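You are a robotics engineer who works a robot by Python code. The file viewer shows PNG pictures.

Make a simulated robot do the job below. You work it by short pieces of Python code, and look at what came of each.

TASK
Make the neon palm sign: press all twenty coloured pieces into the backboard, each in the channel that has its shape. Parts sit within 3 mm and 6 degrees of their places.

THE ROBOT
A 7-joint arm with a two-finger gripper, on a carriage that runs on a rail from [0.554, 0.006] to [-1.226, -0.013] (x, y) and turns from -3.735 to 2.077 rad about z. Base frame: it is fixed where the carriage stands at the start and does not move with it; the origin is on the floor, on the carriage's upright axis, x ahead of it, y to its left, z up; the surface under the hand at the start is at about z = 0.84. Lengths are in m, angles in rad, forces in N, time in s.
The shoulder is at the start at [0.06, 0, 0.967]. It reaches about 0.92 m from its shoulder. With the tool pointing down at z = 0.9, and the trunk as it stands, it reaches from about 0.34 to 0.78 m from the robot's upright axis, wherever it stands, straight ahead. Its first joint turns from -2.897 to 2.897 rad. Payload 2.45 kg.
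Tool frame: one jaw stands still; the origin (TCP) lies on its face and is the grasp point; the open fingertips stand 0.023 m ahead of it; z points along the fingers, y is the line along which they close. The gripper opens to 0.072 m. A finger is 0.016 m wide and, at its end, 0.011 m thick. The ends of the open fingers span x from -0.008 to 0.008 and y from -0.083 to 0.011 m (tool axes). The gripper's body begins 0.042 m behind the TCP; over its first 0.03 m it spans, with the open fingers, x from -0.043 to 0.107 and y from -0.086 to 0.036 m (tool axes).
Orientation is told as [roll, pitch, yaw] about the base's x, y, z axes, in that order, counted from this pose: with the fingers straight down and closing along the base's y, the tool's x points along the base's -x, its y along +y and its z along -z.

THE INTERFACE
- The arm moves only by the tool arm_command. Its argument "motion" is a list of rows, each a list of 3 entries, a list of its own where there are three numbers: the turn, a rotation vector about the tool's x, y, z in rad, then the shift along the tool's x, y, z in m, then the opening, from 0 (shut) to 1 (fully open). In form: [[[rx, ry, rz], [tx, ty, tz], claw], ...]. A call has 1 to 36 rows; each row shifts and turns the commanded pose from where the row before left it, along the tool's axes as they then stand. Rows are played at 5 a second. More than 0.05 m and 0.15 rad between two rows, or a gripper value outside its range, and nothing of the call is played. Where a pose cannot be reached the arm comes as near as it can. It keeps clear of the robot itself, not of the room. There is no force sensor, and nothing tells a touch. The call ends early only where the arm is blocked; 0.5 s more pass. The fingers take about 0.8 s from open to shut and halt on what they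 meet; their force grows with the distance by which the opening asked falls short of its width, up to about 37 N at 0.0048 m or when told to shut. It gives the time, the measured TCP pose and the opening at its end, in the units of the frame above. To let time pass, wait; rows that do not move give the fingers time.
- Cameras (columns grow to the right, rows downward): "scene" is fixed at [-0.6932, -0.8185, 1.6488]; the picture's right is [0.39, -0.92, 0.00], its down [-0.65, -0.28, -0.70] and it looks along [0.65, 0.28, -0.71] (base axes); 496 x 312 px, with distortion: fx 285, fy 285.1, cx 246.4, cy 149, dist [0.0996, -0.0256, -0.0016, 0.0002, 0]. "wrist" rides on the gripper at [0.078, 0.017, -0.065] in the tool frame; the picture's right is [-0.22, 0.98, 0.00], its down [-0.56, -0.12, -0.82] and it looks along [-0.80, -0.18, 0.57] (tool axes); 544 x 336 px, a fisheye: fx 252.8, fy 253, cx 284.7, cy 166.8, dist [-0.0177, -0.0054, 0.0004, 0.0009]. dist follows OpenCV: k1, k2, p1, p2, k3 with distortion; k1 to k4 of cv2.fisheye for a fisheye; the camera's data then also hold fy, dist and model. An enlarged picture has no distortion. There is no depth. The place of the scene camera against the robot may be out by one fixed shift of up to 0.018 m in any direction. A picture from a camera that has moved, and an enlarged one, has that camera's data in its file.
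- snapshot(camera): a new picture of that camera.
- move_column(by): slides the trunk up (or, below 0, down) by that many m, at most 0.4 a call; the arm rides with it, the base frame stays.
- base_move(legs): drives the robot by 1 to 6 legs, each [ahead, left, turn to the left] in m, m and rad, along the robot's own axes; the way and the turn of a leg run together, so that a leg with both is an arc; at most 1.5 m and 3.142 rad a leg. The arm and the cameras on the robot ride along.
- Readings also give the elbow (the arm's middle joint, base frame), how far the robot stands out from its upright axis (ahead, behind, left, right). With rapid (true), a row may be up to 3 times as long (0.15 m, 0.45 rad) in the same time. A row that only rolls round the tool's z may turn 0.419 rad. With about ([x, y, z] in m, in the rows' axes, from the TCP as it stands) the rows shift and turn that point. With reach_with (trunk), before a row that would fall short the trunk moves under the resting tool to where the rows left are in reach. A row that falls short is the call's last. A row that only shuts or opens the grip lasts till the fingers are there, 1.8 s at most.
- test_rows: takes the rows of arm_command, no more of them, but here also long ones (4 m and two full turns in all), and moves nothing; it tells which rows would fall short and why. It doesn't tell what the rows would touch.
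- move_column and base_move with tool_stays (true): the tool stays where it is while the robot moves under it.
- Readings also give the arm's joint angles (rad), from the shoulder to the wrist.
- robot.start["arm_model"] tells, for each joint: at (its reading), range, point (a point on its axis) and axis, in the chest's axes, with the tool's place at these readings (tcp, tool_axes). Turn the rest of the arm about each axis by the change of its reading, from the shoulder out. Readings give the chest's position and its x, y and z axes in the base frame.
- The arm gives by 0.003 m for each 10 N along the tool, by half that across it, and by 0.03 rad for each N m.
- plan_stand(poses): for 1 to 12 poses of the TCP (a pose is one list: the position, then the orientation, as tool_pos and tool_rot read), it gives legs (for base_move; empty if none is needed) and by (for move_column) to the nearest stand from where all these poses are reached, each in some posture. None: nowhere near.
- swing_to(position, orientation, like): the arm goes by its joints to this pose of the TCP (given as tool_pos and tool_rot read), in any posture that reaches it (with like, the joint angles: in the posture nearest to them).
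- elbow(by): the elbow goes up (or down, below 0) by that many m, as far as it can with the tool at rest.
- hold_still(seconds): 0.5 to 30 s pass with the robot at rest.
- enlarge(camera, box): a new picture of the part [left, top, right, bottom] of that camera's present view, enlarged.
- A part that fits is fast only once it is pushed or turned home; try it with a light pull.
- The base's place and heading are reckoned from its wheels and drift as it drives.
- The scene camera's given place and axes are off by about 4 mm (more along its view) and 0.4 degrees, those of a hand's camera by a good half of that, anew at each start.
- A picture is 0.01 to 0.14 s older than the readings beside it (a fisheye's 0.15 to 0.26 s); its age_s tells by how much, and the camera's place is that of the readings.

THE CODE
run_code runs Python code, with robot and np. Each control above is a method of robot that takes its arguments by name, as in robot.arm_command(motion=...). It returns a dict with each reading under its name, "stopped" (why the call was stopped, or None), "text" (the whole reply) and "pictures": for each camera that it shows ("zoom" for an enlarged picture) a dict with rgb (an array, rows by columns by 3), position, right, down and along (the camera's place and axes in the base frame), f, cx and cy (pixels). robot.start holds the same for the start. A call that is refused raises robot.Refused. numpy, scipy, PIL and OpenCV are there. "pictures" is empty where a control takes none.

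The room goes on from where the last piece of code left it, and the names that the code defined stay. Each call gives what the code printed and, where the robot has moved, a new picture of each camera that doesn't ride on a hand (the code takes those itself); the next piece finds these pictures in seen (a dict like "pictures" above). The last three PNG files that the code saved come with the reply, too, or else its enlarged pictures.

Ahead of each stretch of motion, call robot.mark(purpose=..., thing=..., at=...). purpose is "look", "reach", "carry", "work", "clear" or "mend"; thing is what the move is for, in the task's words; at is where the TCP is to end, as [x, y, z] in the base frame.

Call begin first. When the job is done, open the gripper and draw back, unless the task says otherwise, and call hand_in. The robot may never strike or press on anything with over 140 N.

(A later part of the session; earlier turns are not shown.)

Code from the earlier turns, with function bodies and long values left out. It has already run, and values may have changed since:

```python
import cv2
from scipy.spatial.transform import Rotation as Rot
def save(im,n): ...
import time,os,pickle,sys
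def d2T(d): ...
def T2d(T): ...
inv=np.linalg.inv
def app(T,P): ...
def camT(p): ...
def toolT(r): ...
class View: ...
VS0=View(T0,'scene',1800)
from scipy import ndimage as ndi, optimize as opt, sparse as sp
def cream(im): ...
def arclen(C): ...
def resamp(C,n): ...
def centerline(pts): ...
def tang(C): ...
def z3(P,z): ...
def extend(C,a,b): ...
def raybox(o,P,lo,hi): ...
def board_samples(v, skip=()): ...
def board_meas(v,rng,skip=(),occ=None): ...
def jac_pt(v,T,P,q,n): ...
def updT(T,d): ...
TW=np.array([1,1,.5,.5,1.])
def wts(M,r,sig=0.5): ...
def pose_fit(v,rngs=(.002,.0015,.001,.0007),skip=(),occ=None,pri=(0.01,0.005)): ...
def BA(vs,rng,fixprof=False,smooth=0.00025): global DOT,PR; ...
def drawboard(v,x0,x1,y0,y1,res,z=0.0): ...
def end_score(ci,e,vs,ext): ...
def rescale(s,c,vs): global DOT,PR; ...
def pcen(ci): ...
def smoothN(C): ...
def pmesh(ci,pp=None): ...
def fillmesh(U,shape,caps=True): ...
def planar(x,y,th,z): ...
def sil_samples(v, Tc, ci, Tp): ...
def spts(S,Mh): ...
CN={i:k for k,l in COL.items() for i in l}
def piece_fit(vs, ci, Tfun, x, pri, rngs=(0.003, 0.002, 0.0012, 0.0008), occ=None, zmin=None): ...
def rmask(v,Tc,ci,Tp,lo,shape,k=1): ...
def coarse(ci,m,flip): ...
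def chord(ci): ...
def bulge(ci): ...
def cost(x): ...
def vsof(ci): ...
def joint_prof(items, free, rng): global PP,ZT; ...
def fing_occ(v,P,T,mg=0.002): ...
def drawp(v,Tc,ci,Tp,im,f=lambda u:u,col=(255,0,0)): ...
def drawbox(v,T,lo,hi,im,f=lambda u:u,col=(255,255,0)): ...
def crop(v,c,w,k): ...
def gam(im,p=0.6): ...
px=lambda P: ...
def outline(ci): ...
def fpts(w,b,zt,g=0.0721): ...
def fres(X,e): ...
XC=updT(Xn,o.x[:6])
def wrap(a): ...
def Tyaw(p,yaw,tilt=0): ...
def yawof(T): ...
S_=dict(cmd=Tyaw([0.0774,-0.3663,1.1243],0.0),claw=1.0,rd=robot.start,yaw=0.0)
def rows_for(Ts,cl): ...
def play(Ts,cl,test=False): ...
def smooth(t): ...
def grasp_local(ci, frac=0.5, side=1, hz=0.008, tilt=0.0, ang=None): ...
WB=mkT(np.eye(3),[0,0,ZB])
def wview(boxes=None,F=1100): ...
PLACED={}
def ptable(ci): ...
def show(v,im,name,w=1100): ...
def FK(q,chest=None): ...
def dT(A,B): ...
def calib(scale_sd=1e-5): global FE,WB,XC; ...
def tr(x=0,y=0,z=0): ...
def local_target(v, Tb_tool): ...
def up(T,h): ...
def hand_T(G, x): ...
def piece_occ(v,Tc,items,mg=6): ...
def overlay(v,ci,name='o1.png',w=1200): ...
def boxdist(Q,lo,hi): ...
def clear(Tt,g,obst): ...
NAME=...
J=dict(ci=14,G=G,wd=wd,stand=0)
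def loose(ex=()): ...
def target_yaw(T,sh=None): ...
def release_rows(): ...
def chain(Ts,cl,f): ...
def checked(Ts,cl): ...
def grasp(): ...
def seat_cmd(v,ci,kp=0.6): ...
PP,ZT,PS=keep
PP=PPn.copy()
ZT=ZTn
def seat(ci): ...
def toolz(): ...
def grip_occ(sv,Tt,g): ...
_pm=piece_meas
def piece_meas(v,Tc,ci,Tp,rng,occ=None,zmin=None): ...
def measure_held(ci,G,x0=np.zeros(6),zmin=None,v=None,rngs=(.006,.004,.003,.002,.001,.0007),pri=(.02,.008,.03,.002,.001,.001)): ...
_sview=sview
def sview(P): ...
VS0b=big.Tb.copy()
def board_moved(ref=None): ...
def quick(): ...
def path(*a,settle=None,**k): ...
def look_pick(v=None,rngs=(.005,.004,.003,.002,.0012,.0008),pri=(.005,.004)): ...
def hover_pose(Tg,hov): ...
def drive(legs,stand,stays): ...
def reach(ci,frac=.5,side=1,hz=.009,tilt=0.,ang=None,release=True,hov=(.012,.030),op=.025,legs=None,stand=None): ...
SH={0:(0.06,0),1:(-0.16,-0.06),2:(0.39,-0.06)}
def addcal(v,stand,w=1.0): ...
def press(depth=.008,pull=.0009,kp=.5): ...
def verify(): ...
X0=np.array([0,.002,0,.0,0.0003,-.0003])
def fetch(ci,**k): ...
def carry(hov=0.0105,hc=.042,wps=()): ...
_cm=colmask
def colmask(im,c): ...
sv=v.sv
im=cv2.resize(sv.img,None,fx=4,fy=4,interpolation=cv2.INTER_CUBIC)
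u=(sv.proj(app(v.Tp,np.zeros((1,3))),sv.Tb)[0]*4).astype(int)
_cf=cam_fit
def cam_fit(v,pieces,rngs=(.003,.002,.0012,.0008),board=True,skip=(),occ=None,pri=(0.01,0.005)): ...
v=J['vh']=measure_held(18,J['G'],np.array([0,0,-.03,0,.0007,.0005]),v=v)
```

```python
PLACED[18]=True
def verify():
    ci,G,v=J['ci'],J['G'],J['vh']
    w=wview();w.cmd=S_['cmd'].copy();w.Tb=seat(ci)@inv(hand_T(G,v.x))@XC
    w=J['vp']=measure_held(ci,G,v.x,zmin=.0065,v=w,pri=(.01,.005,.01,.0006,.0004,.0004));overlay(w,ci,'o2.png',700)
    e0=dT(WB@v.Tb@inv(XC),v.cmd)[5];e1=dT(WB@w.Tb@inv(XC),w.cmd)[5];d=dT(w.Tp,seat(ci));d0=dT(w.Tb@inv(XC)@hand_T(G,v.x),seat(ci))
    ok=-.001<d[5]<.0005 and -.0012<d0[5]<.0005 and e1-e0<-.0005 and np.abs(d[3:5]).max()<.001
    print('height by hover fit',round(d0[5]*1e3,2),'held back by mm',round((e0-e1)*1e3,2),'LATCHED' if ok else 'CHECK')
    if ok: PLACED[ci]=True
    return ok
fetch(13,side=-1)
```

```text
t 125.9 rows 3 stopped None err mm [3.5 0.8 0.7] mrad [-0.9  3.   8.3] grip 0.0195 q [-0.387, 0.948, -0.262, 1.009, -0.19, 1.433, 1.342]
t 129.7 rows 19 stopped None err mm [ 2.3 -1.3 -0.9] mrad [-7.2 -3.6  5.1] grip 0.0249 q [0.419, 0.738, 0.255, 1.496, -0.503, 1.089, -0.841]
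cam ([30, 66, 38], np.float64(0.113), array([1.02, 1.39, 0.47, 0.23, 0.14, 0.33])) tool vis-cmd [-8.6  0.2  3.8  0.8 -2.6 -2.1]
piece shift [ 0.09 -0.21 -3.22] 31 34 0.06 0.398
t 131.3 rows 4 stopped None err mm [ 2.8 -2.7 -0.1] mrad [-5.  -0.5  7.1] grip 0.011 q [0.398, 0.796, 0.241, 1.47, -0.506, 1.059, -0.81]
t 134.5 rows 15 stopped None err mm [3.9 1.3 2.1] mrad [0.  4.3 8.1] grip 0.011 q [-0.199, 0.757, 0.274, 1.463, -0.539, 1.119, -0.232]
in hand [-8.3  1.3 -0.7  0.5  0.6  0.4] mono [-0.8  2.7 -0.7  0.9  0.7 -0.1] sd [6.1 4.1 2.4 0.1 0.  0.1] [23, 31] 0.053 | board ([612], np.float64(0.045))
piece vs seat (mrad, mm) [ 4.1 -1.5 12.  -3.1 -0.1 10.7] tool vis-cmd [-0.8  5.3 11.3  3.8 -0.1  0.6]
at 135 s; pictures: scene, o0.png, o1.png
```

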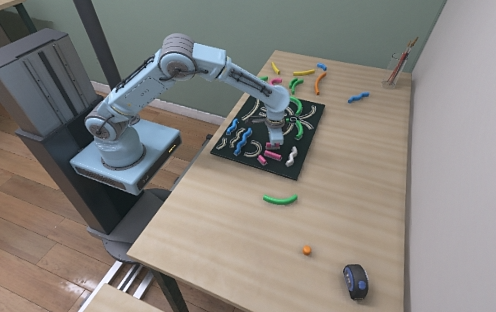

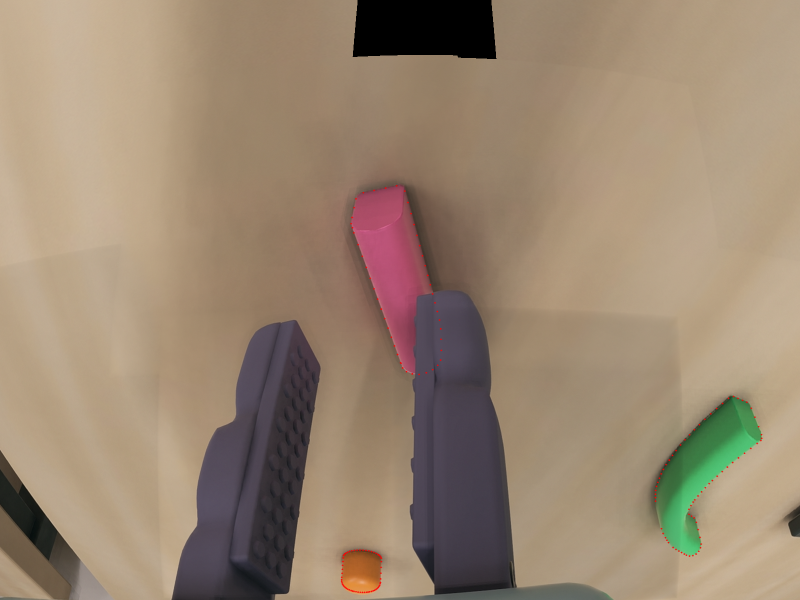

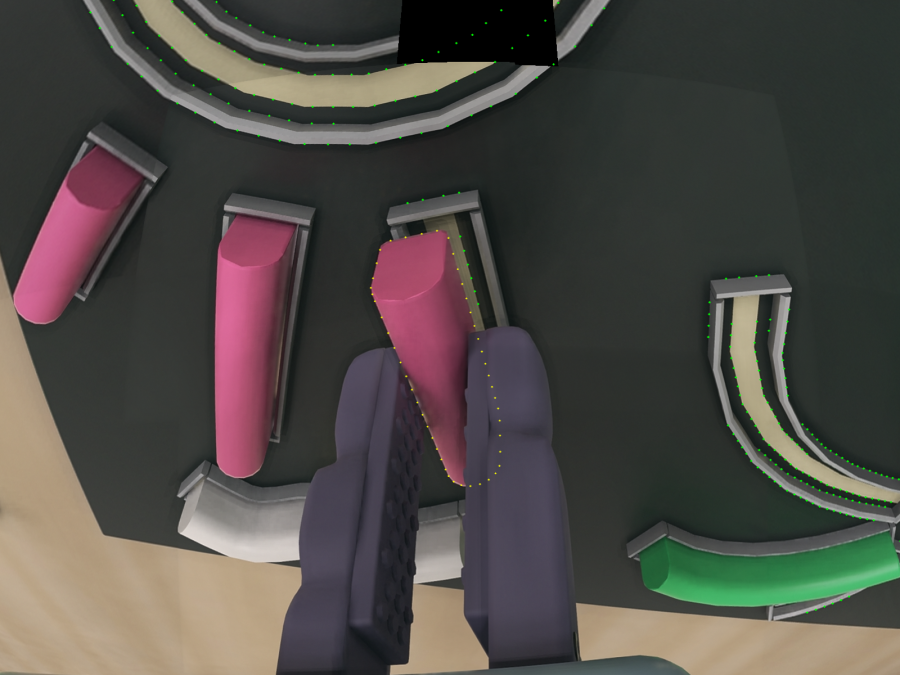

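```python
ok=press()
az=np.arctan2(PS[19][1]+.062,PS[19][0]+.158);PS[19][2]=0
def seat(ci): return planar(*pcen(ci),-az if ci==19 else 0,0.0007)
Gx,wd=grasp_local(19,hz=.0095,tilt=-.35,ang=az);Tg=WB@ptable(19)@Gx;print(az,wd,Tg.round(3))
print(clear(seat(19)@Gx@tr(0,.001),wd+.006,[(k,seat(k)) for k in PLACED]),yawof(seat(19)@Gx))
Th=hover_pose(Tg,(.012,.03));A=S_['cmd']
print(robot.test_rows(motion=rows_for([up(A,.04),up(Th,.024),Th,Tg,up(Tg,.04),up(WB@seat(19)@Gx,.04),up(WB@seat(19)@Gx,-.008)],[0.4]*7))['text'])
```

```text
t 137.0 rows 12 stopped None err mm [ 3.7  2.4 -0.6] mrad [ 1.3  5.  13.1] grip 0.011 q [-0.208, 0.773, 0.269, 1.466, -0.534, 1.094, -0.209]
in hand [-8.1  1.4 -1.4  0.6  0.6  0.4] mono [-7.8  1.6 -1.9  0.5  0.6  0.4] sd [9.3 4.7 3.  0.1 0.1 0.1] [13, 12] 0.038 | board ([550], np.float64(0.049))
piece vs seat (mrad, mm) [ 3.5 -1.5  3.7 -0.1  0.3  0.1] tool vis-cmd [-0.1  5.8 14.2  3.6  0.  -0.3]
height by hover fit 0.01 held back by mm 0.89 LATCHED
-1.743990732230149 0.02174928953618906 [[ 0.163  0.985 -0.06  -0.279]
 [ 0.925 -0.174 -0.338 -0.83 ]
 [-0.343 -0.    -0.939  0.87 ]
 [ 0.     0.     0.     1.   ]]
(np.float64(5.2), 'M15') 1.39118255323061e-17
every row is in reach
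at 137 s; pictures: scene, o2.png
```

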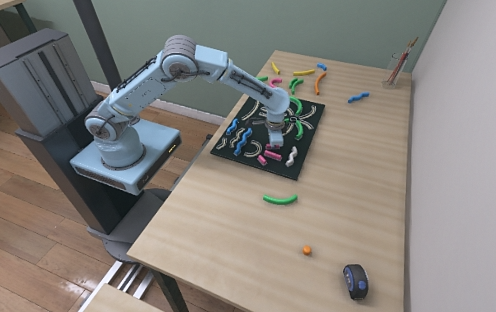

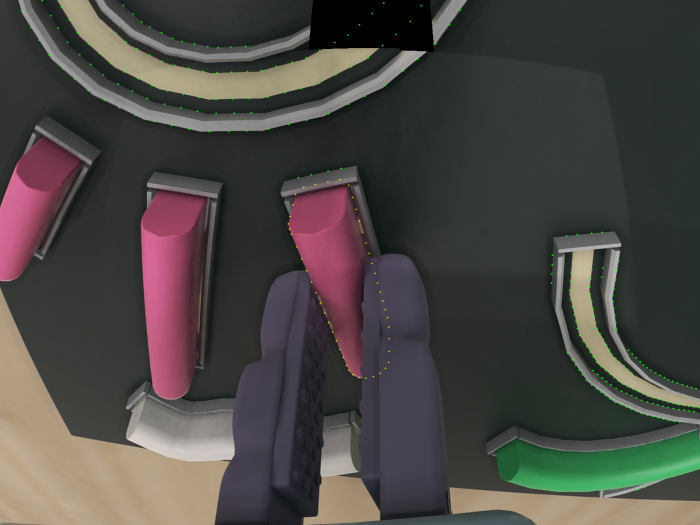

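```python
v=reach(19,hz=.0095,tilt=-.35,ang=az,op=.037)
```

```text
t 138.3 rows 3 stopped None err mm [3.3 1.7 0.7] mrad [ 1.3  5.  13.1] grip 0.0176 q [-0.208, 0.749, 0.271, 1.442, -0.539, 1.152, -0.239]
t 141.3 rows 14 stopped None err mm [ 6.2 -0.1  0.2] mrad [-3.6  2.4  9.7] grip 0.0368 q [0.183, 1.103, 0.099, 0.73, -0.424, 1.124, -0.237]
cam ([0, 75], np.float64(0.065), array([4.81, 4.67, 4.94, 0.65, 0.55, 0.63])) tool vis-cmd [-0.5  1.1  4.5  3.7 -4.4 -2. ]
piece shift [ -0.    -0.   -18.75] 75 75 0.059 0.145
at 141 s; pictures: scene, o1.png
```

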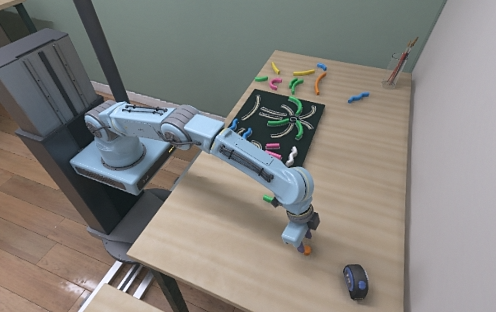

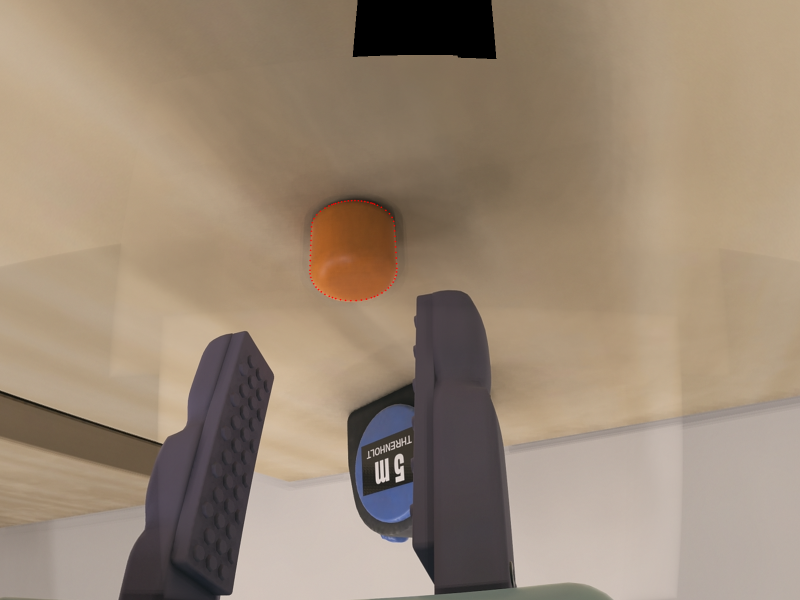

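```python
PS[19][2]=0;v=J['v']
Ms=[(u,piece_meas(u,u.Tb,19,ptable(19),.001)) for u in (VS0,v)]
def f(x):
    pp=PP.copy();pp[4:7]=x[:3];Mh=pmesh(19,pp);o=[]
    for (u,M),T in zip(Ms,(planar(PS[19][0]+x[3],PS[19][1]+x[4],0,ZT),planar(PS[19][0]+x[5],PS[19][1]+x[6],0,ZT+x[7]))): o.append(((u.proj(app(T,spts(M['S'],Mh)),u.Tb)-M['q'])*M['n']).sum(1)/np.hypot(.35,.0001*M['sc']))
    return np.concatenate(o+[x[3:]/.003])
o=opt.least_squares(f,np.r_[PP[4:7],np.zeros(5)],loss='soft_l1',x_scale=.001);print((o.x*1e3).round(2),np.median(np.abs(o.fun)));PP[4:7]=o.x[:3];PS[19][:2]+=o.x[3:5]
look_pick(v,(.001,.0008));PS[19][2]=0
J['G'],J['wd']=grasp_local(19,hz=.0095,tilt=-.35,ang=az)
grasp();carry()
```

```text
[10.96 19.52  5.56  0.04 -0.   -0.44 -0.84 -0.81] 0.2655381231350904
cam ([0, 74], np.float64(0.039), array([4.82, 4.69, 4.94, 0.66, 0.56, 0.63])) tool vis-cmd [-0.2  1.9  4.6  4.2 -3.7 -1.2]
piece shift [ -0.01   0.   -21.45] 74 74 0.038 0.088
t 142.8 rows 4 stopped None err mm [ 5.  -0.3  0.7] mrad [-0.7 -1.   4.1] grip 0.0187 q [0.19, 1.175, 0.099, 0.656, -0.419, 1.127, -0.246]
t 146.9 rows 20 stopped None err mm [ 4.3  5.6 -0.1] mrad [-0.9  1.8  8.1] grip 0.0187 q [-0.232, 1.002, 0.656, 1.138, -0.607, 1.082, -1.124]
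in hand [-4.6 -5.8  4.5  0.5  1.6 -0.2] mono [ 6.2 -1.7 -4.1  0.6  1.8 -0.3] sd [12.   6.4 26.2  0.2  0.1  0.2] [42, 46] 0.116 | board ([549], np.float64(0.058))
piece vs seat (mrad, mm) [ 3.3 -4.   3.9  1.3  5.9  9.8] tool vis-cmd [-2.6  1.8  6.6  5.6  4.1 -0.7]
at 147 s; pictures: scene, o1.png
```

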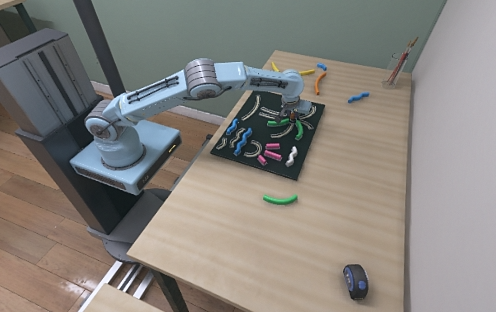

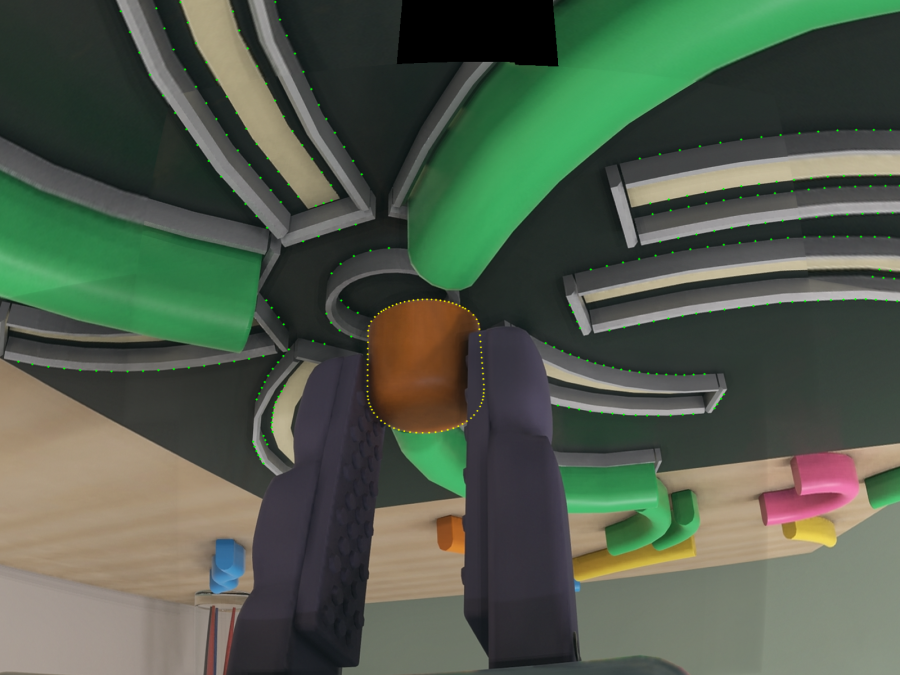

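```python
def release_rows():
    c=(J['wd']+.005)/.072;A=S_['cmd'];s=max(J['vh'].x[4],0)
    if s<.001: return [A.copy(),up(A@tr(0,s+.0008,0),.004)],[c,c]
    B=up(A@tr(0,s/2,0),-.001);return [B,B.copy(),up(A@tr(0,s+.0008,0),.004)],[0,c,c]
press(kp=0)
```

```text
t 149.4 rows 12 stopped None err mm [ 2.5  5.5 -0.3] mrad [1.9 1.8 7. ] grip 0.0187 q [-0.234, 1.026, 0.649, 1.114, -0.607, 1.089, -1.14]
in hand [-1.4 -5.9  3.2  0.6  2.5 -0.5] mono [-5.3 -6.   4.5  0.4  1.8 -0.2] sd [ 9.7  5.  10.   0.2  0.2  0.2] [11, 21] 0.245 | board ([459], np.float64(0.058))
piece vs seat (mrad, mm) [ 4.5 -3.5  3.3 -0.4  0.7  0.7] tool vis-cmd [ 2.1  2.3  9.7  5.3  3.8 -1.1]
height by hover fit 0.39 held back by mm 0.46 CHECK
at 149 s; pictures: scene, o2.png
```

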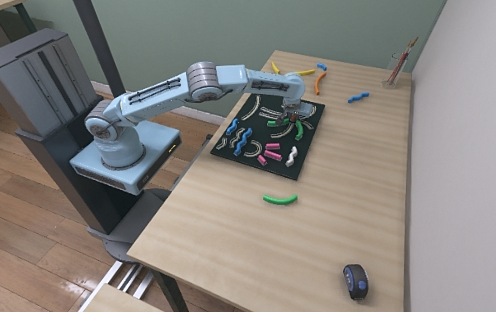

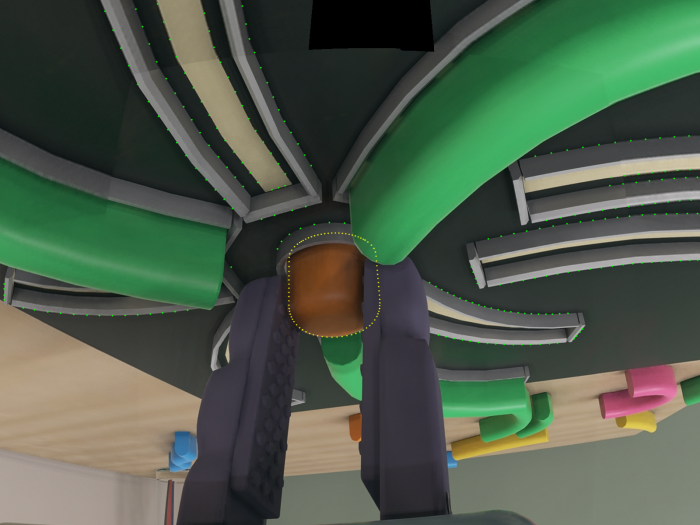

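```python
def more_pull(dh=.0009):
    w=J['vp'];z0=(w.Tb@inv(XC))[:3,3];A=up(S_['cmd'],dh);r=play([A]*4,[0]*4)
    v=wview();v.cmd=S_['cmd'].copy();v.Tb=w.Tb.copy();cam_fit(v,(),(.002,.001,.0007),occ=w.occ)
    d=((v.Tb@inv(XC))[:3,3]-z0)*1e3;print('tool moved mm',d.round(2));show(v,v.img,'o2.png',600)
    if abs(d[2])<.15: PLACED[J['ci']]=True;print('LATCHED');return True
more_pull()
```

```text
t 150.3 rows 4 stopped None err mm [ 2.6  5.4 -1.2] mrad [1.  5.8 5.7] grip 0.0187 q [-0.236, 1.028, 0.648, 1.11, -0.609, 1.094, -1.14]
tool moved mm [ 0.04 -0.09  0.04]
LATCHED
at 150 s; pictures: scene, o2.png
```

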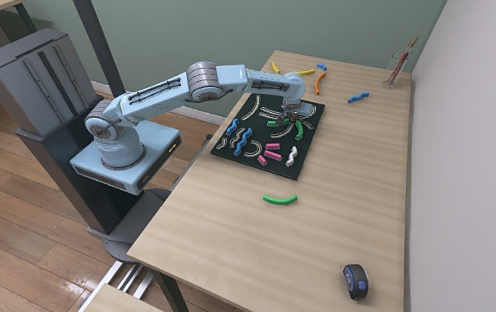

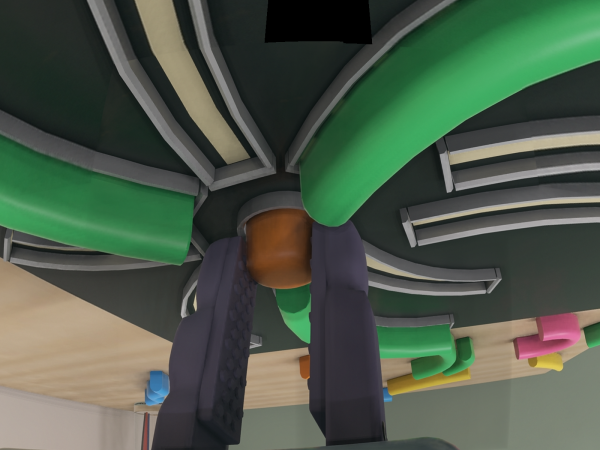

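```python
v=reach(16,side=-1);grasp()
```

```text
t 151.9 rows 4 stopped None err mm [ 3.8  4.2 -0.6] mrad [-5.6  1.8  5.3] grip 0.0269 q [-0.232, 0.991, 0.653, 1.107, -0.607, 1.126, -1.15]
t 154.8 rows 14 stopped None err mm [3.7 1.  0.1] mrad [-0.3  0.8  7.2] grip 0.0248 q [0.126, 0.881, 0.232, 1.182, -0.56, 1.293, -0.62]
cam ([51], np.float64(0.069), array([4.09, 4.33, 1.52, 0.51, 0.48, 0.56])) tool vis-cmd [-2.5 -4.   4.3  2.7 -1.6 -1.6]
piece shift [ 0.01 -0.01 -0.01] 55 62 0.07 0.311
t 156.4 rows 4 stopped None err mm [ 5.5 -0.8  1.3] mrad [-5.3  3.2 12.5] grip 0.0113 q [0.113, 0.942, 0.222, 1.143, -0.564, 1.264, -0.606]
at 156 s; pictures: scene, o1.png
```

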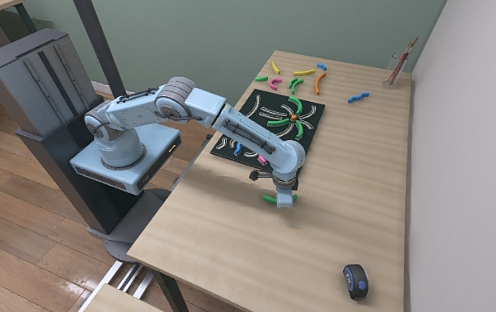

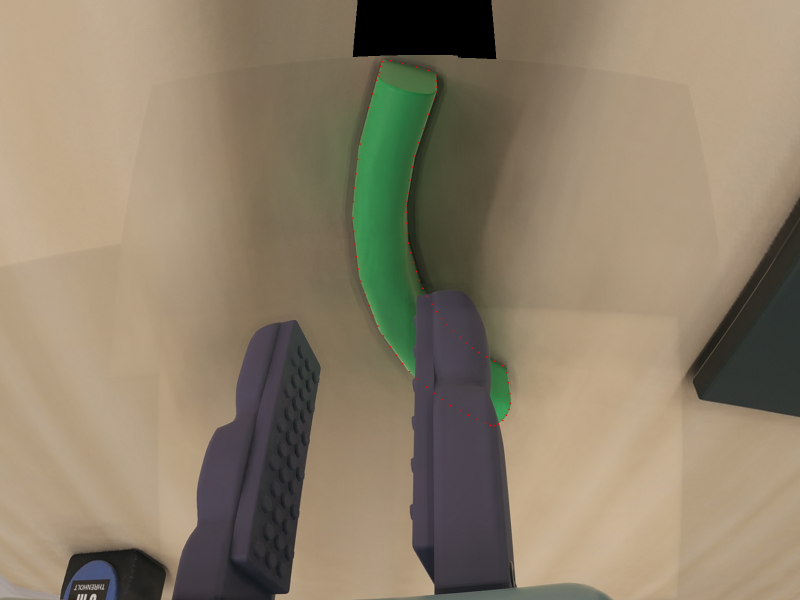

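```python
Tp=WB@seat(16)@J['G'];robot.mark(purpose='carry',thing=NAME[16],at=Tp[:3,3].tolist())
dx=0.55;Tq=up(Tp,.05);Tq[:2,3]-=[dx+.004,dx*.0107];A=S_['cmd']
Ts,cl=path([[A[0,3],A[1,3],Tq[2,3]]],Tq,rot=(.025,0),rad=.035,settle=0);checked(Ts,cl);r0=play(Ts,cl)
r=drive([[-0.002,dx,0]],2,False)
S_['cmd']=Tyaw(r['tool_pos'],r['tool_rot'][2]);print(dT(S_['cmd'],Tq).round(4))
```

```text
t 158.5 rows 8 stopped None err mm [ 6.3 -0.8  0.7] mrad [-3.   3.1  7.3] grip 0.0113 q [0.316, 0.859, 0.377, 1.15, -0.709, 1.4, -1.55]
{'stopped': None, 't': 161.8, 'tool_pos': [0.3072, -0.6892, 0.9364], 'tool_rot': [-0.002, 0.002, -0.366], 'grip_width': 0.0113, 'joint angles': [0.316, 0.859, 0.377, 1.15, -0.709, 1.4, -1.548], 'elbow': [0.3034, -0.3739, 1.205], 'trunk travel left (down, up)': [-0.45, 0.14], 'robot x, y, heading': [0.3907, 0.0021, -1.572], 'stands out': [0.774, 0.228, 0.373, 1.83], 'chest position': [0.3922, 0.0045, 0.9684], 'chest axes': [[-0.0011, -1.0, -0.0001], [1.0, -0.0011, 0.0001], [-0.0001, -0.0001, 1.0]]}
[ 0.0001 -0.0002 -0.0037  0.5492  0.0052  0.001 ]
at 162 s; pictures: scene
```

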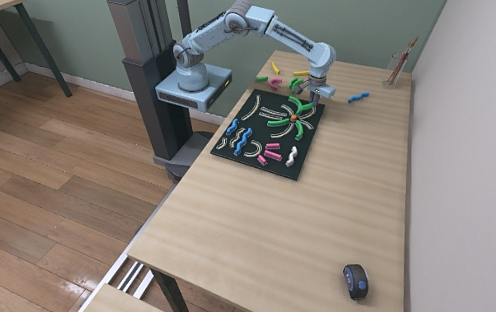

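```python
v=measure_held(16,J['G'],X0,rngs=(.010,.007,.005,.003,.002,.001,.0007));overlay(v,16,'o0.png',800)
e=dT(WB@v.Tb@inv(XC),v.cmd);assert v.cov[3,3]<1e-7 and np.abs(e[3:]).max()<.012
J['eb']=e[3:5]
Tc=seat_cmd(v,16,.3);Ts,cl=path([],up(Tc,.011),settle=3,v1=.008);r=play(Ts,cl)
w=wview();w.cmd=S_['cmd'].copy();w.Tb=inv(WB)@updT(w.cmd,e)@XC
J['vh']=measure_held(16,J['G'],X0,v=w);overlay(w,16,w=900)
```

```text
in hand [-27.2  -5.2  -4.6   0.2   0.3   2.9] mono [-14.8   4.9   4.6   1.9   0.7   1.1] sd [4.3 1.5 1.2 0.2 0.  0.1] [51, 48] 0.104 | board ([235], np.float64(0.038))
piece vs seat (mrad, mm) [22.6 -8.5  4.   0.  -0.9 47. ] tool vis-cmd [-1.1  6.1  3.2  5.  -0.7 -1.3]
t 163.0 rows 6 stopped None err mm [1.6 1.4 0.5] mrad [-1.   5.7  5. ] grip 0.0113 q [0.318, 0.892, 0.374, 1.197, -0.693, 1.306, -1.497]
in hand [-19.5   1.3   3.    1.5   0.6   1.7] mono [-17.4   9.9   2.9   1.8   0.7   1.1] sd [4.4 1.4 1.  0.1 0.  0.1] [49, 53] 0.117 | board ([216], np.float64(0.039))
piece vs seat (mrad, mm) [16.5 -0.8 -4.2 -1.9  0.5 12.8] tool vis-cmd [-2.3  5.   6.6  4.2 -0.8 -0.6]
at 163 s; pictures: scene, o0.png, o1.png
```

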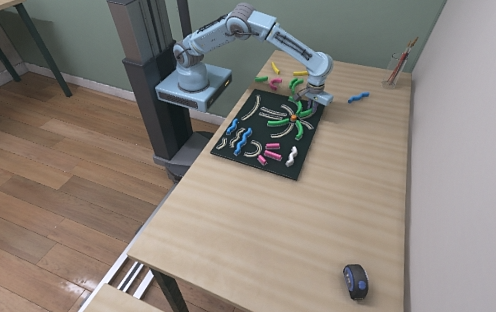

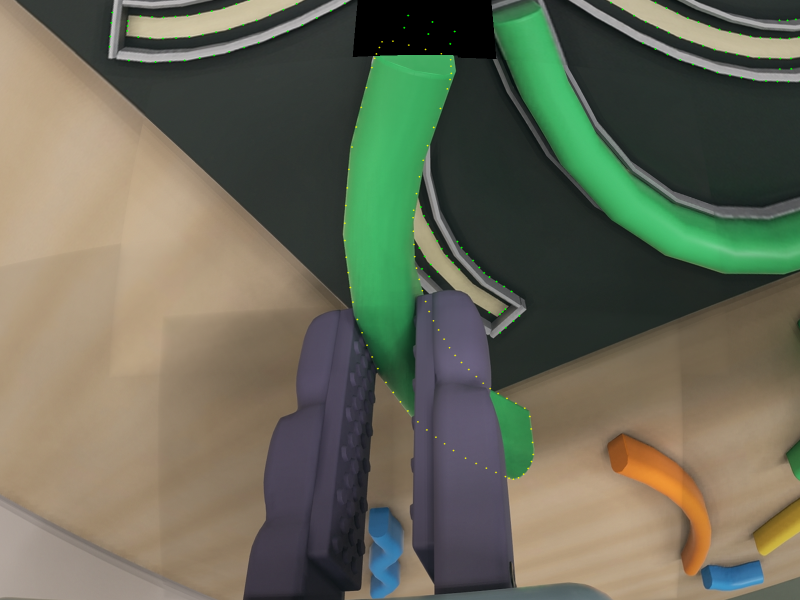

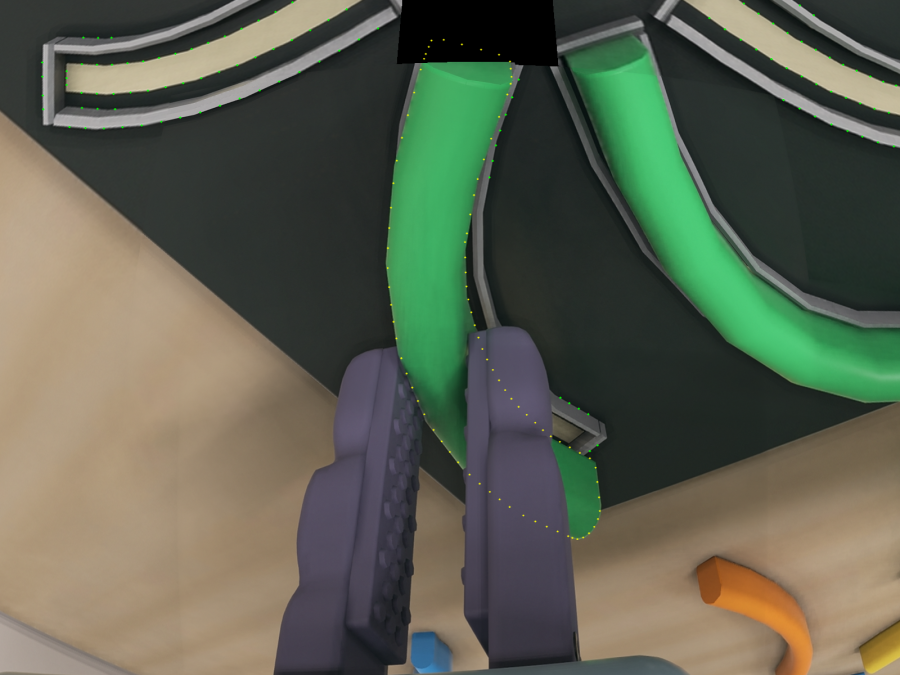

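```python
J['eb']=dT(WB@J['vh'].Tb@inv(XC),J['vh'].cmd)[3:5]
ok=press()
done=list(PLACED)+[16]
for ci in [17,7,12,9,2,4,6,3,1]:
    for fr in ({12:(.33,.3,.27),3:(.375,)}.get(ci,(.5,))):
      for side in (1,-1):
        Gx,wd=grasp_local(ci,fr,side,.009);A=ptable(ci)@Gx;B=seat(ci)@Gx
        o1=[(k,ptable(k)) for k in range(20) if k!=ci and k not in done]+[(k,seat(k)) for k in done];o2=[(k,seat(k)) for k in done]
        def uu(T):
            d=T[:2,3]-SH[2];return round(np.hypot(*d),3),round((yawof(T)-(np.arctan2(d[1],d[0])+1.52)-1.2)%(-2*np.pi)+1.2,2)
        print(ci,fr,side,'yaw',round(yawof(A),2),round(yawof(B),2),'r,u',*map(float,uu(A)),'|',*map(float,uu(B)),'clr',*clear(A@tr(0,.002),.025,o1),*clear(B@tr(0,.001),wd+.005,o2))
    done.append(ci)
```

```text
t 165.5 rows 12 stopped None err mm [2.1 0.7 0.4] mrad [-6.6  5.2  1.8] grip 0.0113 q [0.318, 0.904, 0.374, 1.215, -0.684, 1.264, -1.477]
in hand [-23.5   2.4   0.1   1.2   0.5   1.8] mono [-19.6   8.4   1.9   1.7   0.7   1.1] sd [6.2 1.7 1.1 0.1 0.  0.1] [38, 31] 0.118 | board ([214], np.float64(0.051))
piece vs seat (mrad, mm) [16.1 -2.5  0.1  0.4 -0.1 -0.4] tool vis-cmd [-5.9  6.1  3.7  4.4 -0.7 -1.9]
height by hover fit -0.38 held back by mm 1.28 LATCHED
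17 0.5 1 yaw -0.98 1.15 r,u 0.346 -1.25 | 0.653 -4.83 clr 27.5 M7 8.8 F15
17 0.5 -1 yaw 2.16 -1.99 r,u 0.35 -4.35 | 0.655 -1.71 clr 31.3 F7 6.1 M15
7 0.5 1 yaw 3.13 0.01 r,u 0.406 -3.33 | 0.63 0.71 clr 54.2 B6 2.6 M14
7 0.5 -1 yaw -0.01 -3.13 r,u 0.394 -0.2 | 0.64 -2.44 clr 55.9 B9 5.6 F14
12 0.33 1 yaw 0.15 2.95 r,u 0.504 0.02 | 0.623 -2.92 clr 0.0 F9 13.3 M8
12 0.33 -1 yaw -2.99 -0.19 r,u 0.516 -3.12 | 0.611 0.22 clr 0.0 M9 15.8 F8
12 0.3 1 yaw 0.19 2.99 r,u 0.504 0.07 | 0.622 -2.89 clr 2.4 F9 11.4 M8
12 0.3 -1 yaw -2.95 -0.15 r,u 0.516 -3.07 | 0.61 0.26 clr 2.4 M9 13.8 F8
12 0.27 1 yaw 0.23 3.04 r,u 0.504 0.12 | 0.621 -2.85 clr 7.0 F9 9.4 M8
12 0.27 -1 yaw -2.91 -0.11 r,u 0.516 -3.02 | 0.609 0.29 clr 7.0 M9 11.9 F8
9 0.5 1 yaw 2.99 0.9 r,u 0.506 -3.5 | 0.541 1.13 clr 54.2 B4 18.9 M10
9 0.5 -1 yaw -0.15 -2.24 r,u 0.494 -0.37 | 0.547 -2.03 clr 50.4 B10 21.3 F10
2 0.5 1 yaw -3.1 0.02 r,u 0.629 -3.34 | 0.416 0.41 clr 54.2 B4 54.9 B8
2 0.5 -1 yaw 0.04 -3.12 r,u 0.617 -0.2 | 0.427 -2.74 clr 64.2 B4 79.4 B8
4 0.5 1 yaw 2.19 1.55 r,u 0.569 -4.46 | 0.502 -4.4 clr 54.2 B1 34.4 M9
4 0.5 -1 yaw -0.95 -1.6 r,u 0.566 -1.34 | 0.499 -1.28 clr 56.6 B6 37.3 F9
6 0.5 1 yaw 0.71 1.63 r,u 0.421 0.2 | 0.51 -4.26 clr 158.1 B1 1.3 M4
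6 0.5 -1 yaw -2.43 -1.52 r,u 0.432 -2.95 | 0.506 -1.14 clr 190.2 B1 4.3 F4
3 0.375 1 yaw -1.1 -0.42 r,u 0.796 -1.2 | 0.532 0.36 clr 103.2 B16 7.8 M5
3 0.375 -1 yaw 2.04 2.72 r,u 0.8 -4.33 | 0.543 -2.79 clr 163.9 B16 10.6 F5
1 0.5 1 yaw 1.01 0.01 r,u 0.673 0.54 | 0.539 0.9 clr 274.4 B16 2.6 M3
1 0.5 -1 yaw -2.14 -3.13 r,u 0.686 -2.62 | 0.549 -2.26 clr 272.3 B10 5.1 F3
at 166 s; pictures: scene, o2.png
```

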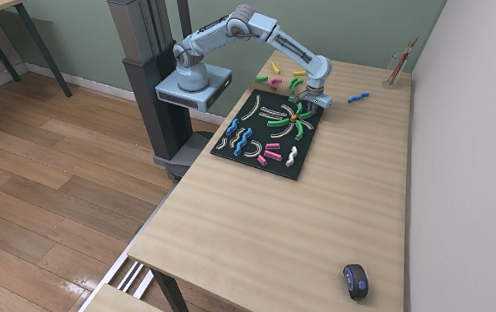

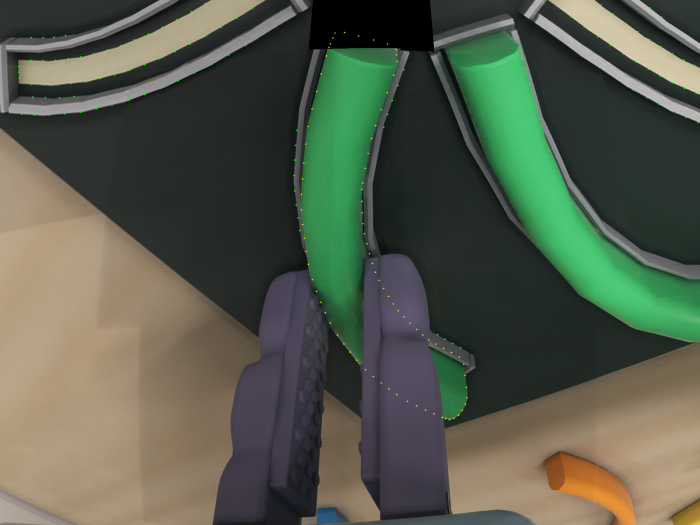

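```python
J['et']=J['eb'].copy()
def hover_pose(Tg,hov):
    Th=Tg@tr(0,.002,0);yw=yawof(Th);Th[:3,3]+=[-hov[0]*np.cos(yw),-hov[0]*np.sin(yw),hov[1]];Th[:2,3]-=J['et'];return Th
_lp=look_pick
def look_pick(v=None,rngs=(.007,.005,.004,.003,.002,.0012,.0008),pri=(.004,.004)):
    if v is None: v=wview();v.cmd=S_['cmd'].copy();v.Tb=inv(WB)@updT(v.cmd,np.r_[dT(toolT(v.rd),v.cmd)[:3]*.7,J['et'],-.0005])@XC
    _lp(v,rngs,pri);J['et']=dT(WB@v.Tb@inv(XC),v.cmd)[3:5];return v
v=reach(7,side=-1)
```

```text
t 167.1 rows 3 stopped None err mm [0.6 0.2 1.9] mrad [-6.6  5.2  1.8] grip 0.0173 q [0.316, 0.867, 0.375, 1.21, -0.686, 1.314, -1.501]
t 169.4 rows 11 stopped None err mm [ 1.1 -0.  -0.6] mrad [0.2 9.8 0.8] grip 0.0251 q [0.222, 0.421, 0.527, 2.189, -0.562, 0.721, -1.171]
cam ([113, 10, 41, 66, 31, 79, 57], np.float64(0.104), array([0.31, 0.49, 0.38, 0.09, 0.08, 0.09])) tool vis-cmd [-2.6  8.5 -3.4  4.1  1.  -3. ]
piece shift [-0.08  0.03  1.7 ] 66 69 0.039 0.119
at 169 s; pictures: scene, o1.png
```

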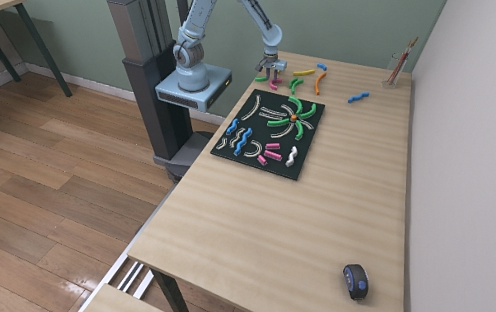

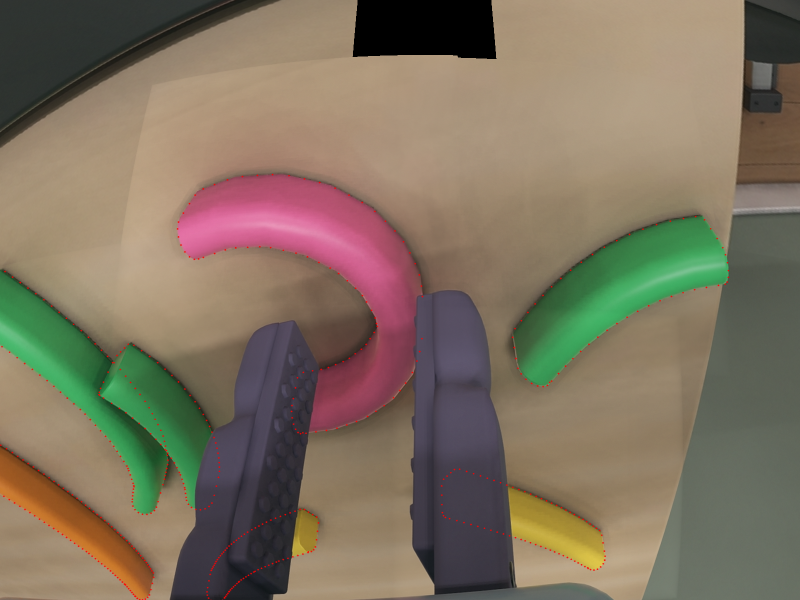

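```python
grasp();carry(hov=.014)
```

```text
t 171.0 rows 4 stopped None err mm [-0.5  0.5 -0.9] mrad [-6.6  4.4  4.6] grip 0.0117 q [0.168, 0.483, 0.49, 2.196, -0.592, 0.639, -1.089]
t 176.9 rows 29 stopped None err mm [0.6 1.2 0.5] mrad [0.  1.8 6.3] grip 0.0117 q [0.503, 0.897, -0.262, 1.162, -0.14, 1.306, 0.415]
in hand [ 1.1 -7.7 28.8 -0.5  0.9 -1.2] mono [-0.5  6.4 24.2 -0.8  0.6 -0. ] sd [3.2 1.9 1.7 0.1 0.  0.1] [46, 70] 0.118 | board ([195], np.float64(0.137))
piece vs seat (mrad, mm) [ 12.3  11.3 -16.9  -3.9   0.2  12.8] tool vis-cmd [11.4  3.5 11.9  0.8 -0.  -2.7]
at 177 s; pictures: scene, o1.png
```

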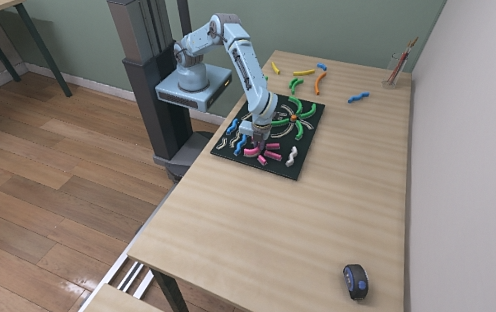

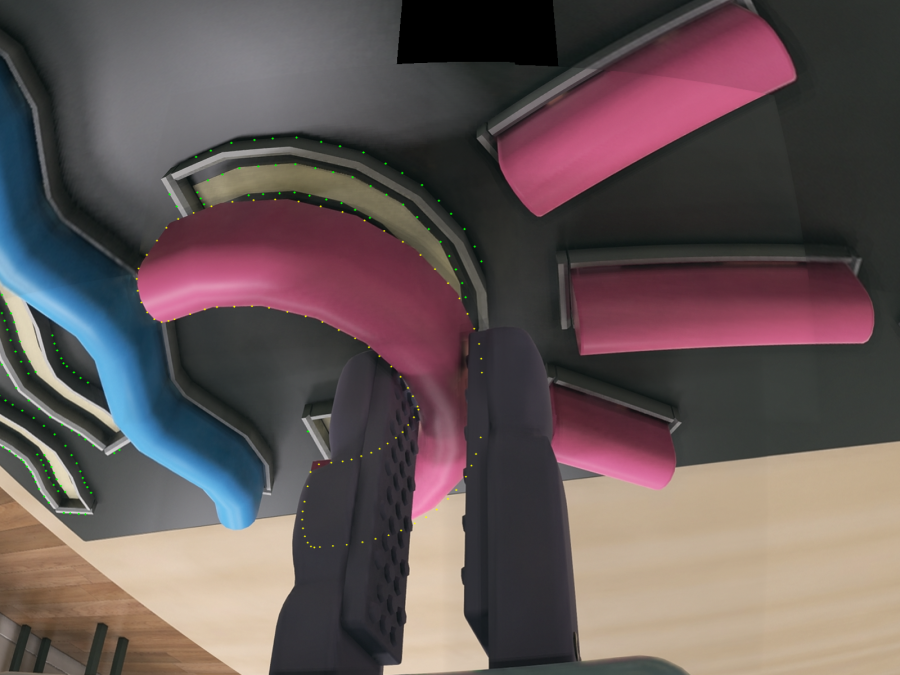

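```python
def board_fit(v,held,rngs,pri=(.006,.005),T0=None):
    T0=v.Tb.copy() if T0 is None else T0;pw=np.r_[[1/pri[0]]*3,[1/pri[1]]*3]
    near=[k for k in PLACED if k!=held[0] and np.hypot(*(pcen(k)-v.Tb[:2,3]))<.27]
    for n_,rng in enumerate(rngs):
        hl=[(held[0],held[1](v.Tb))] if held[0] is not None else []
        if n_%2==0: v.occ=piece_occ(v,v.Tb,hl+[(k,seat(k)) for k in PLACED],4);oh=piece_occ(v,v.Tb,hl,8)
        L=[];M=board_meas(v,rng,(),v.occ);L.append((M['S'][:,:3],M['q'],M['n'],M['sc'],TW[M['S'][:,10].astype(int)],.00008))
        for ci in near:
            try: M=_pm(v,v.Tb,ci,seat(ci),rng,oh,.008)
            except (ValueError,IndexError): continue
            L.append((app(seat(ci),spts(M['S'],pmesh(ci))),M['q'],M['n'],M['sc'],np.ones(len(M['q'])),.0003))
        P,q,n,sc,tw=[np.concatenate([l[i] for l in L]) for i in range(5)];sm=np.concatenate([np.full(len(l[0]),l[5]) for l in L])
        for it in range(6):
            r,g,Jc=jac_pt(v,v.Tb,P,q,n);s=np.hypot(max(.5,np.median(np.abs(r))),sm*sc);w=tw/s/np.sqrt(1+(r/(2*s))**2)
            d0=np.r_[Rot.from_matrix(v.Tb[:3,:3]@T0[:3,:3].T).as_rotvec(),v.Tb[:3,3]-T0[:3,3]]
            A=np.r_[Jc*w[:,None],np.diag(pw)];v.Tb=updT(v.Tb,np.linalg.lstsq(A,-np.r_[r*w,d0*pw],rcond=None)[0])
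    v.cov=inv(A.T@A);e=1e3*np.abs(r)/sc;nb=len(L[0][0])
    return (nb,np.median(e[:nb]).round(3),len(e)-nb,np.median(e[nb:]).round(3) if len(e)>nb else 0)
def measure_held(ci,G,x0=np.zeros(6),zmin=None,v=None,rngs=(.006,.005,.004,.003,.002,.0015,.001,.0007),pri=(.02,.008,.03,.002,.001,.001)):
    x,i=piece_fit([(v,XC)],ci,lambda x:hand_T(G,x),x0,pri,(.003,.002,.0012,.0008),zmin=zmin)
    Tp=lambda:v.Tb@inv(XC)@hand_T(G,x)
    st=board_fit(v,(ci,lambda Tb:Tb@inv(XC)@hand_T(G,x)),rngs)
    Tt=v.Tb@inv(XC);sv=v.sv=sview(app(Tp(),np.r_[outline(ci),outline(ci)+[0,0,.02]]));go=grip_occ(sv,Tt,v.rd['grip_width'])
    po=piece_occ(sv,sv.Tb,[(k,seat(k)) for k in PLACED if CN[k]==CN[ci]],3);sv.pocc=lambda P:go(P)|po(P);x1=x
    try:
        x2,i2=piece_fit([(v,XC),(sv,inv(Tt)@sv.Tb)],ci,lambda x:hand_T(G,x),x0,pri,(.003,.002,.0015,.001,.0008),zmin=zmin);x,i=x2,i2
    except ValueError: print('scene camera does not see the piece')
    v.x=x;v.Tp=Tp();v.st=st
    print('in hand',(x*1e3).round(1),'mono',(x1*1e3).round(1),'sd',(i['sd']*1e3).round(1),[len(M['q']) for M in i['Ms']],i['med'],'| board',*map(float,st))
    print('piece vs seat (mrad, mm)',(dT(v.Tp,seat(ci))*1e3).round(1),'tool vis-cmd',(dT(WB@v.Tb@inv(XC),v.cmd)*1e3).round(1))
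    return v
def overlay(v,ci,name='o1.png',w=1200):
    im=v.img.copy();S=board_samples(v);S=S[~v.occ(S[:,:3])&~fing_occ(v,S[:,:3],v.Tb)]
    for q in v.proj(S[:,:3],v.Tb): cv2.circle(im,(int(q[0]*16),int(q[1]*16)),24,(0,255,0),-1,cv2.LINE_AA,4)
    drawp(v,v.Tb,ci,v.Tp,im,col=(255,255,0));show(v,im,name,w)
def sview(P):
    sv=_sview(P);sv.Tb=VS0b.copy()
    try: board_fit(sv,(J['ci'],lambda Tb:up(seat(J['ci']),.006)),(.003,.002,.0015,.001,.0007),pri=(.0005,.0007))
    except ValueError: pass
    return sv
v=J['vh'];v.Tb=updT(v.Tb,np.zeros(6));J['vh']=measure_held(7,J['G'],X0,v=v);overlay(v,7,w=1100)
```

```text
in hand [-0.   4.7 22.1 -0.8  0.5  0.1] mono [-0.5  6.4 24.1 -0.8  0.6 -0. ] sd [3.1 1.7 1.6 0.1 0.  0.1] [46, 71] 0.06 | board 232.0 0.063 184.0 0.074
piece vs seat (mrad, mm) [ -0.   -0.7 -14.   -3.9  -0.3  13.5] tool vis-cmd [-0.   4.   8.2  1.  -0.6 -0.4]
at 177 s; pictures: o1.png
```

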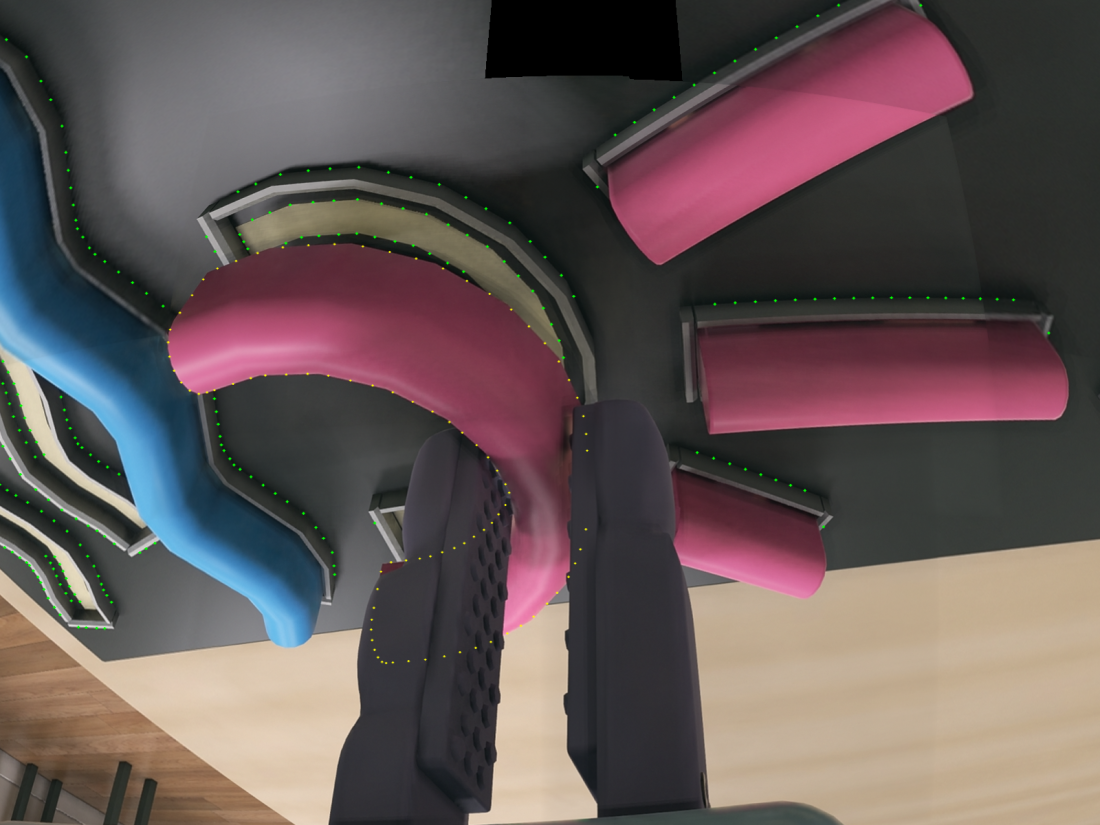

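```python
J['eb']=np.array([.0035,-.0007])
def fetch(ci,hov=.0125,**k):
    reach(ci,**k);os.replace('o1.png','o0.png');grasp();carry(hov=hov)
if press(): fetch(17,side=-1)
```

```text
t 179.4 rows 12 stopped None err mm [1.5 2.3 0.3] mrad [1.  3.5 0.4] grip 0.0117 q [0.496, 0.906, -0.258, 1.187, -0.124, 1.265, 0.424]
in hand [ 0.8  0.4 15.3 -0.9  0.4  0.2] mono [ 3.   4.7 22.  -0.8  0.6 -0.1] sd [3.4 2.2 1.8 0.1 0.1 0.1] [28, 43] 0.059 | board 187.0 0.068 174.0 0.064
piece vs seat (mrad, mm) [ 3.1  3.4  0.7 -0.2  0.1 -0.1] tool vis-cmd [ 2.3  3.5  2.1  0.9 -0.7 -1.4]
height by hover fit -0.11 held back by mm 1.06 LATCHED
t 180.7 rows 3 stopped None err mm [ 0.2 -0.7 -0.6] mrad [ 1.1  1.5 -1.6] grip 0.0179 q [0.492, 0.885, -0.265, 1.154, -0.152, 1.333, 0.408]
t 184.0 rows 16 stopped None err mm [ 0.7  1.9 -3.2] mrad [-3.8  5.7  0.7] grip 0.0247 q [-0.735, 0.374, -0.548, 2.278, 0.18, 0.66, 2.304]
cam ([70, 0, 37], np.float64(0.06), array([3.19, 1.57, 1.03, 0.26, 0.4 , 0.3 ])) tool vis-cmd [-0.2  6.2 -0.5  4.6  3.  -4.2]
piece shift [-0.1   0.04  2.88] 37 41 0.1 0.271
t 185.5 rows 4 stopped None err mm [-1.3  2.3 -1.5] mrad [0.9 4.4 0.3] grip 0.0119 q [-0.672, 0.41, -0.496, 2.33, 0.281, 0.56, 2.243]
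t 190.0 rows 22 stopped None err mm [ 1.2 -1.6 -0.8] mrad [-2.4  4.2 -2.8] grip 0.0113 q [0.223, 0.937, -0.014, 1.056, -0.374, 1.353, -0.197]
in hand [-12.1  -3.8 -25.9   1.    0.4   1.8] mono [ -5.2   3.8 -26.6   1.1   0.6   1.5] sd [6.6 3.  2.3 0.1 0.1 0.1] [26, 42] 0.153 | board 272.0 0.053 215.0 0.152
piece vs seat (mrad, mm) [-10.7  -3.8  28.4  -0.8  -1.8   8.9] tool vis-cmd [-2.4  5.6  2.5  2.1 -3.  -1.8]
at 190 s; pictures: scene, o2.png, o0.png, o1.png
```

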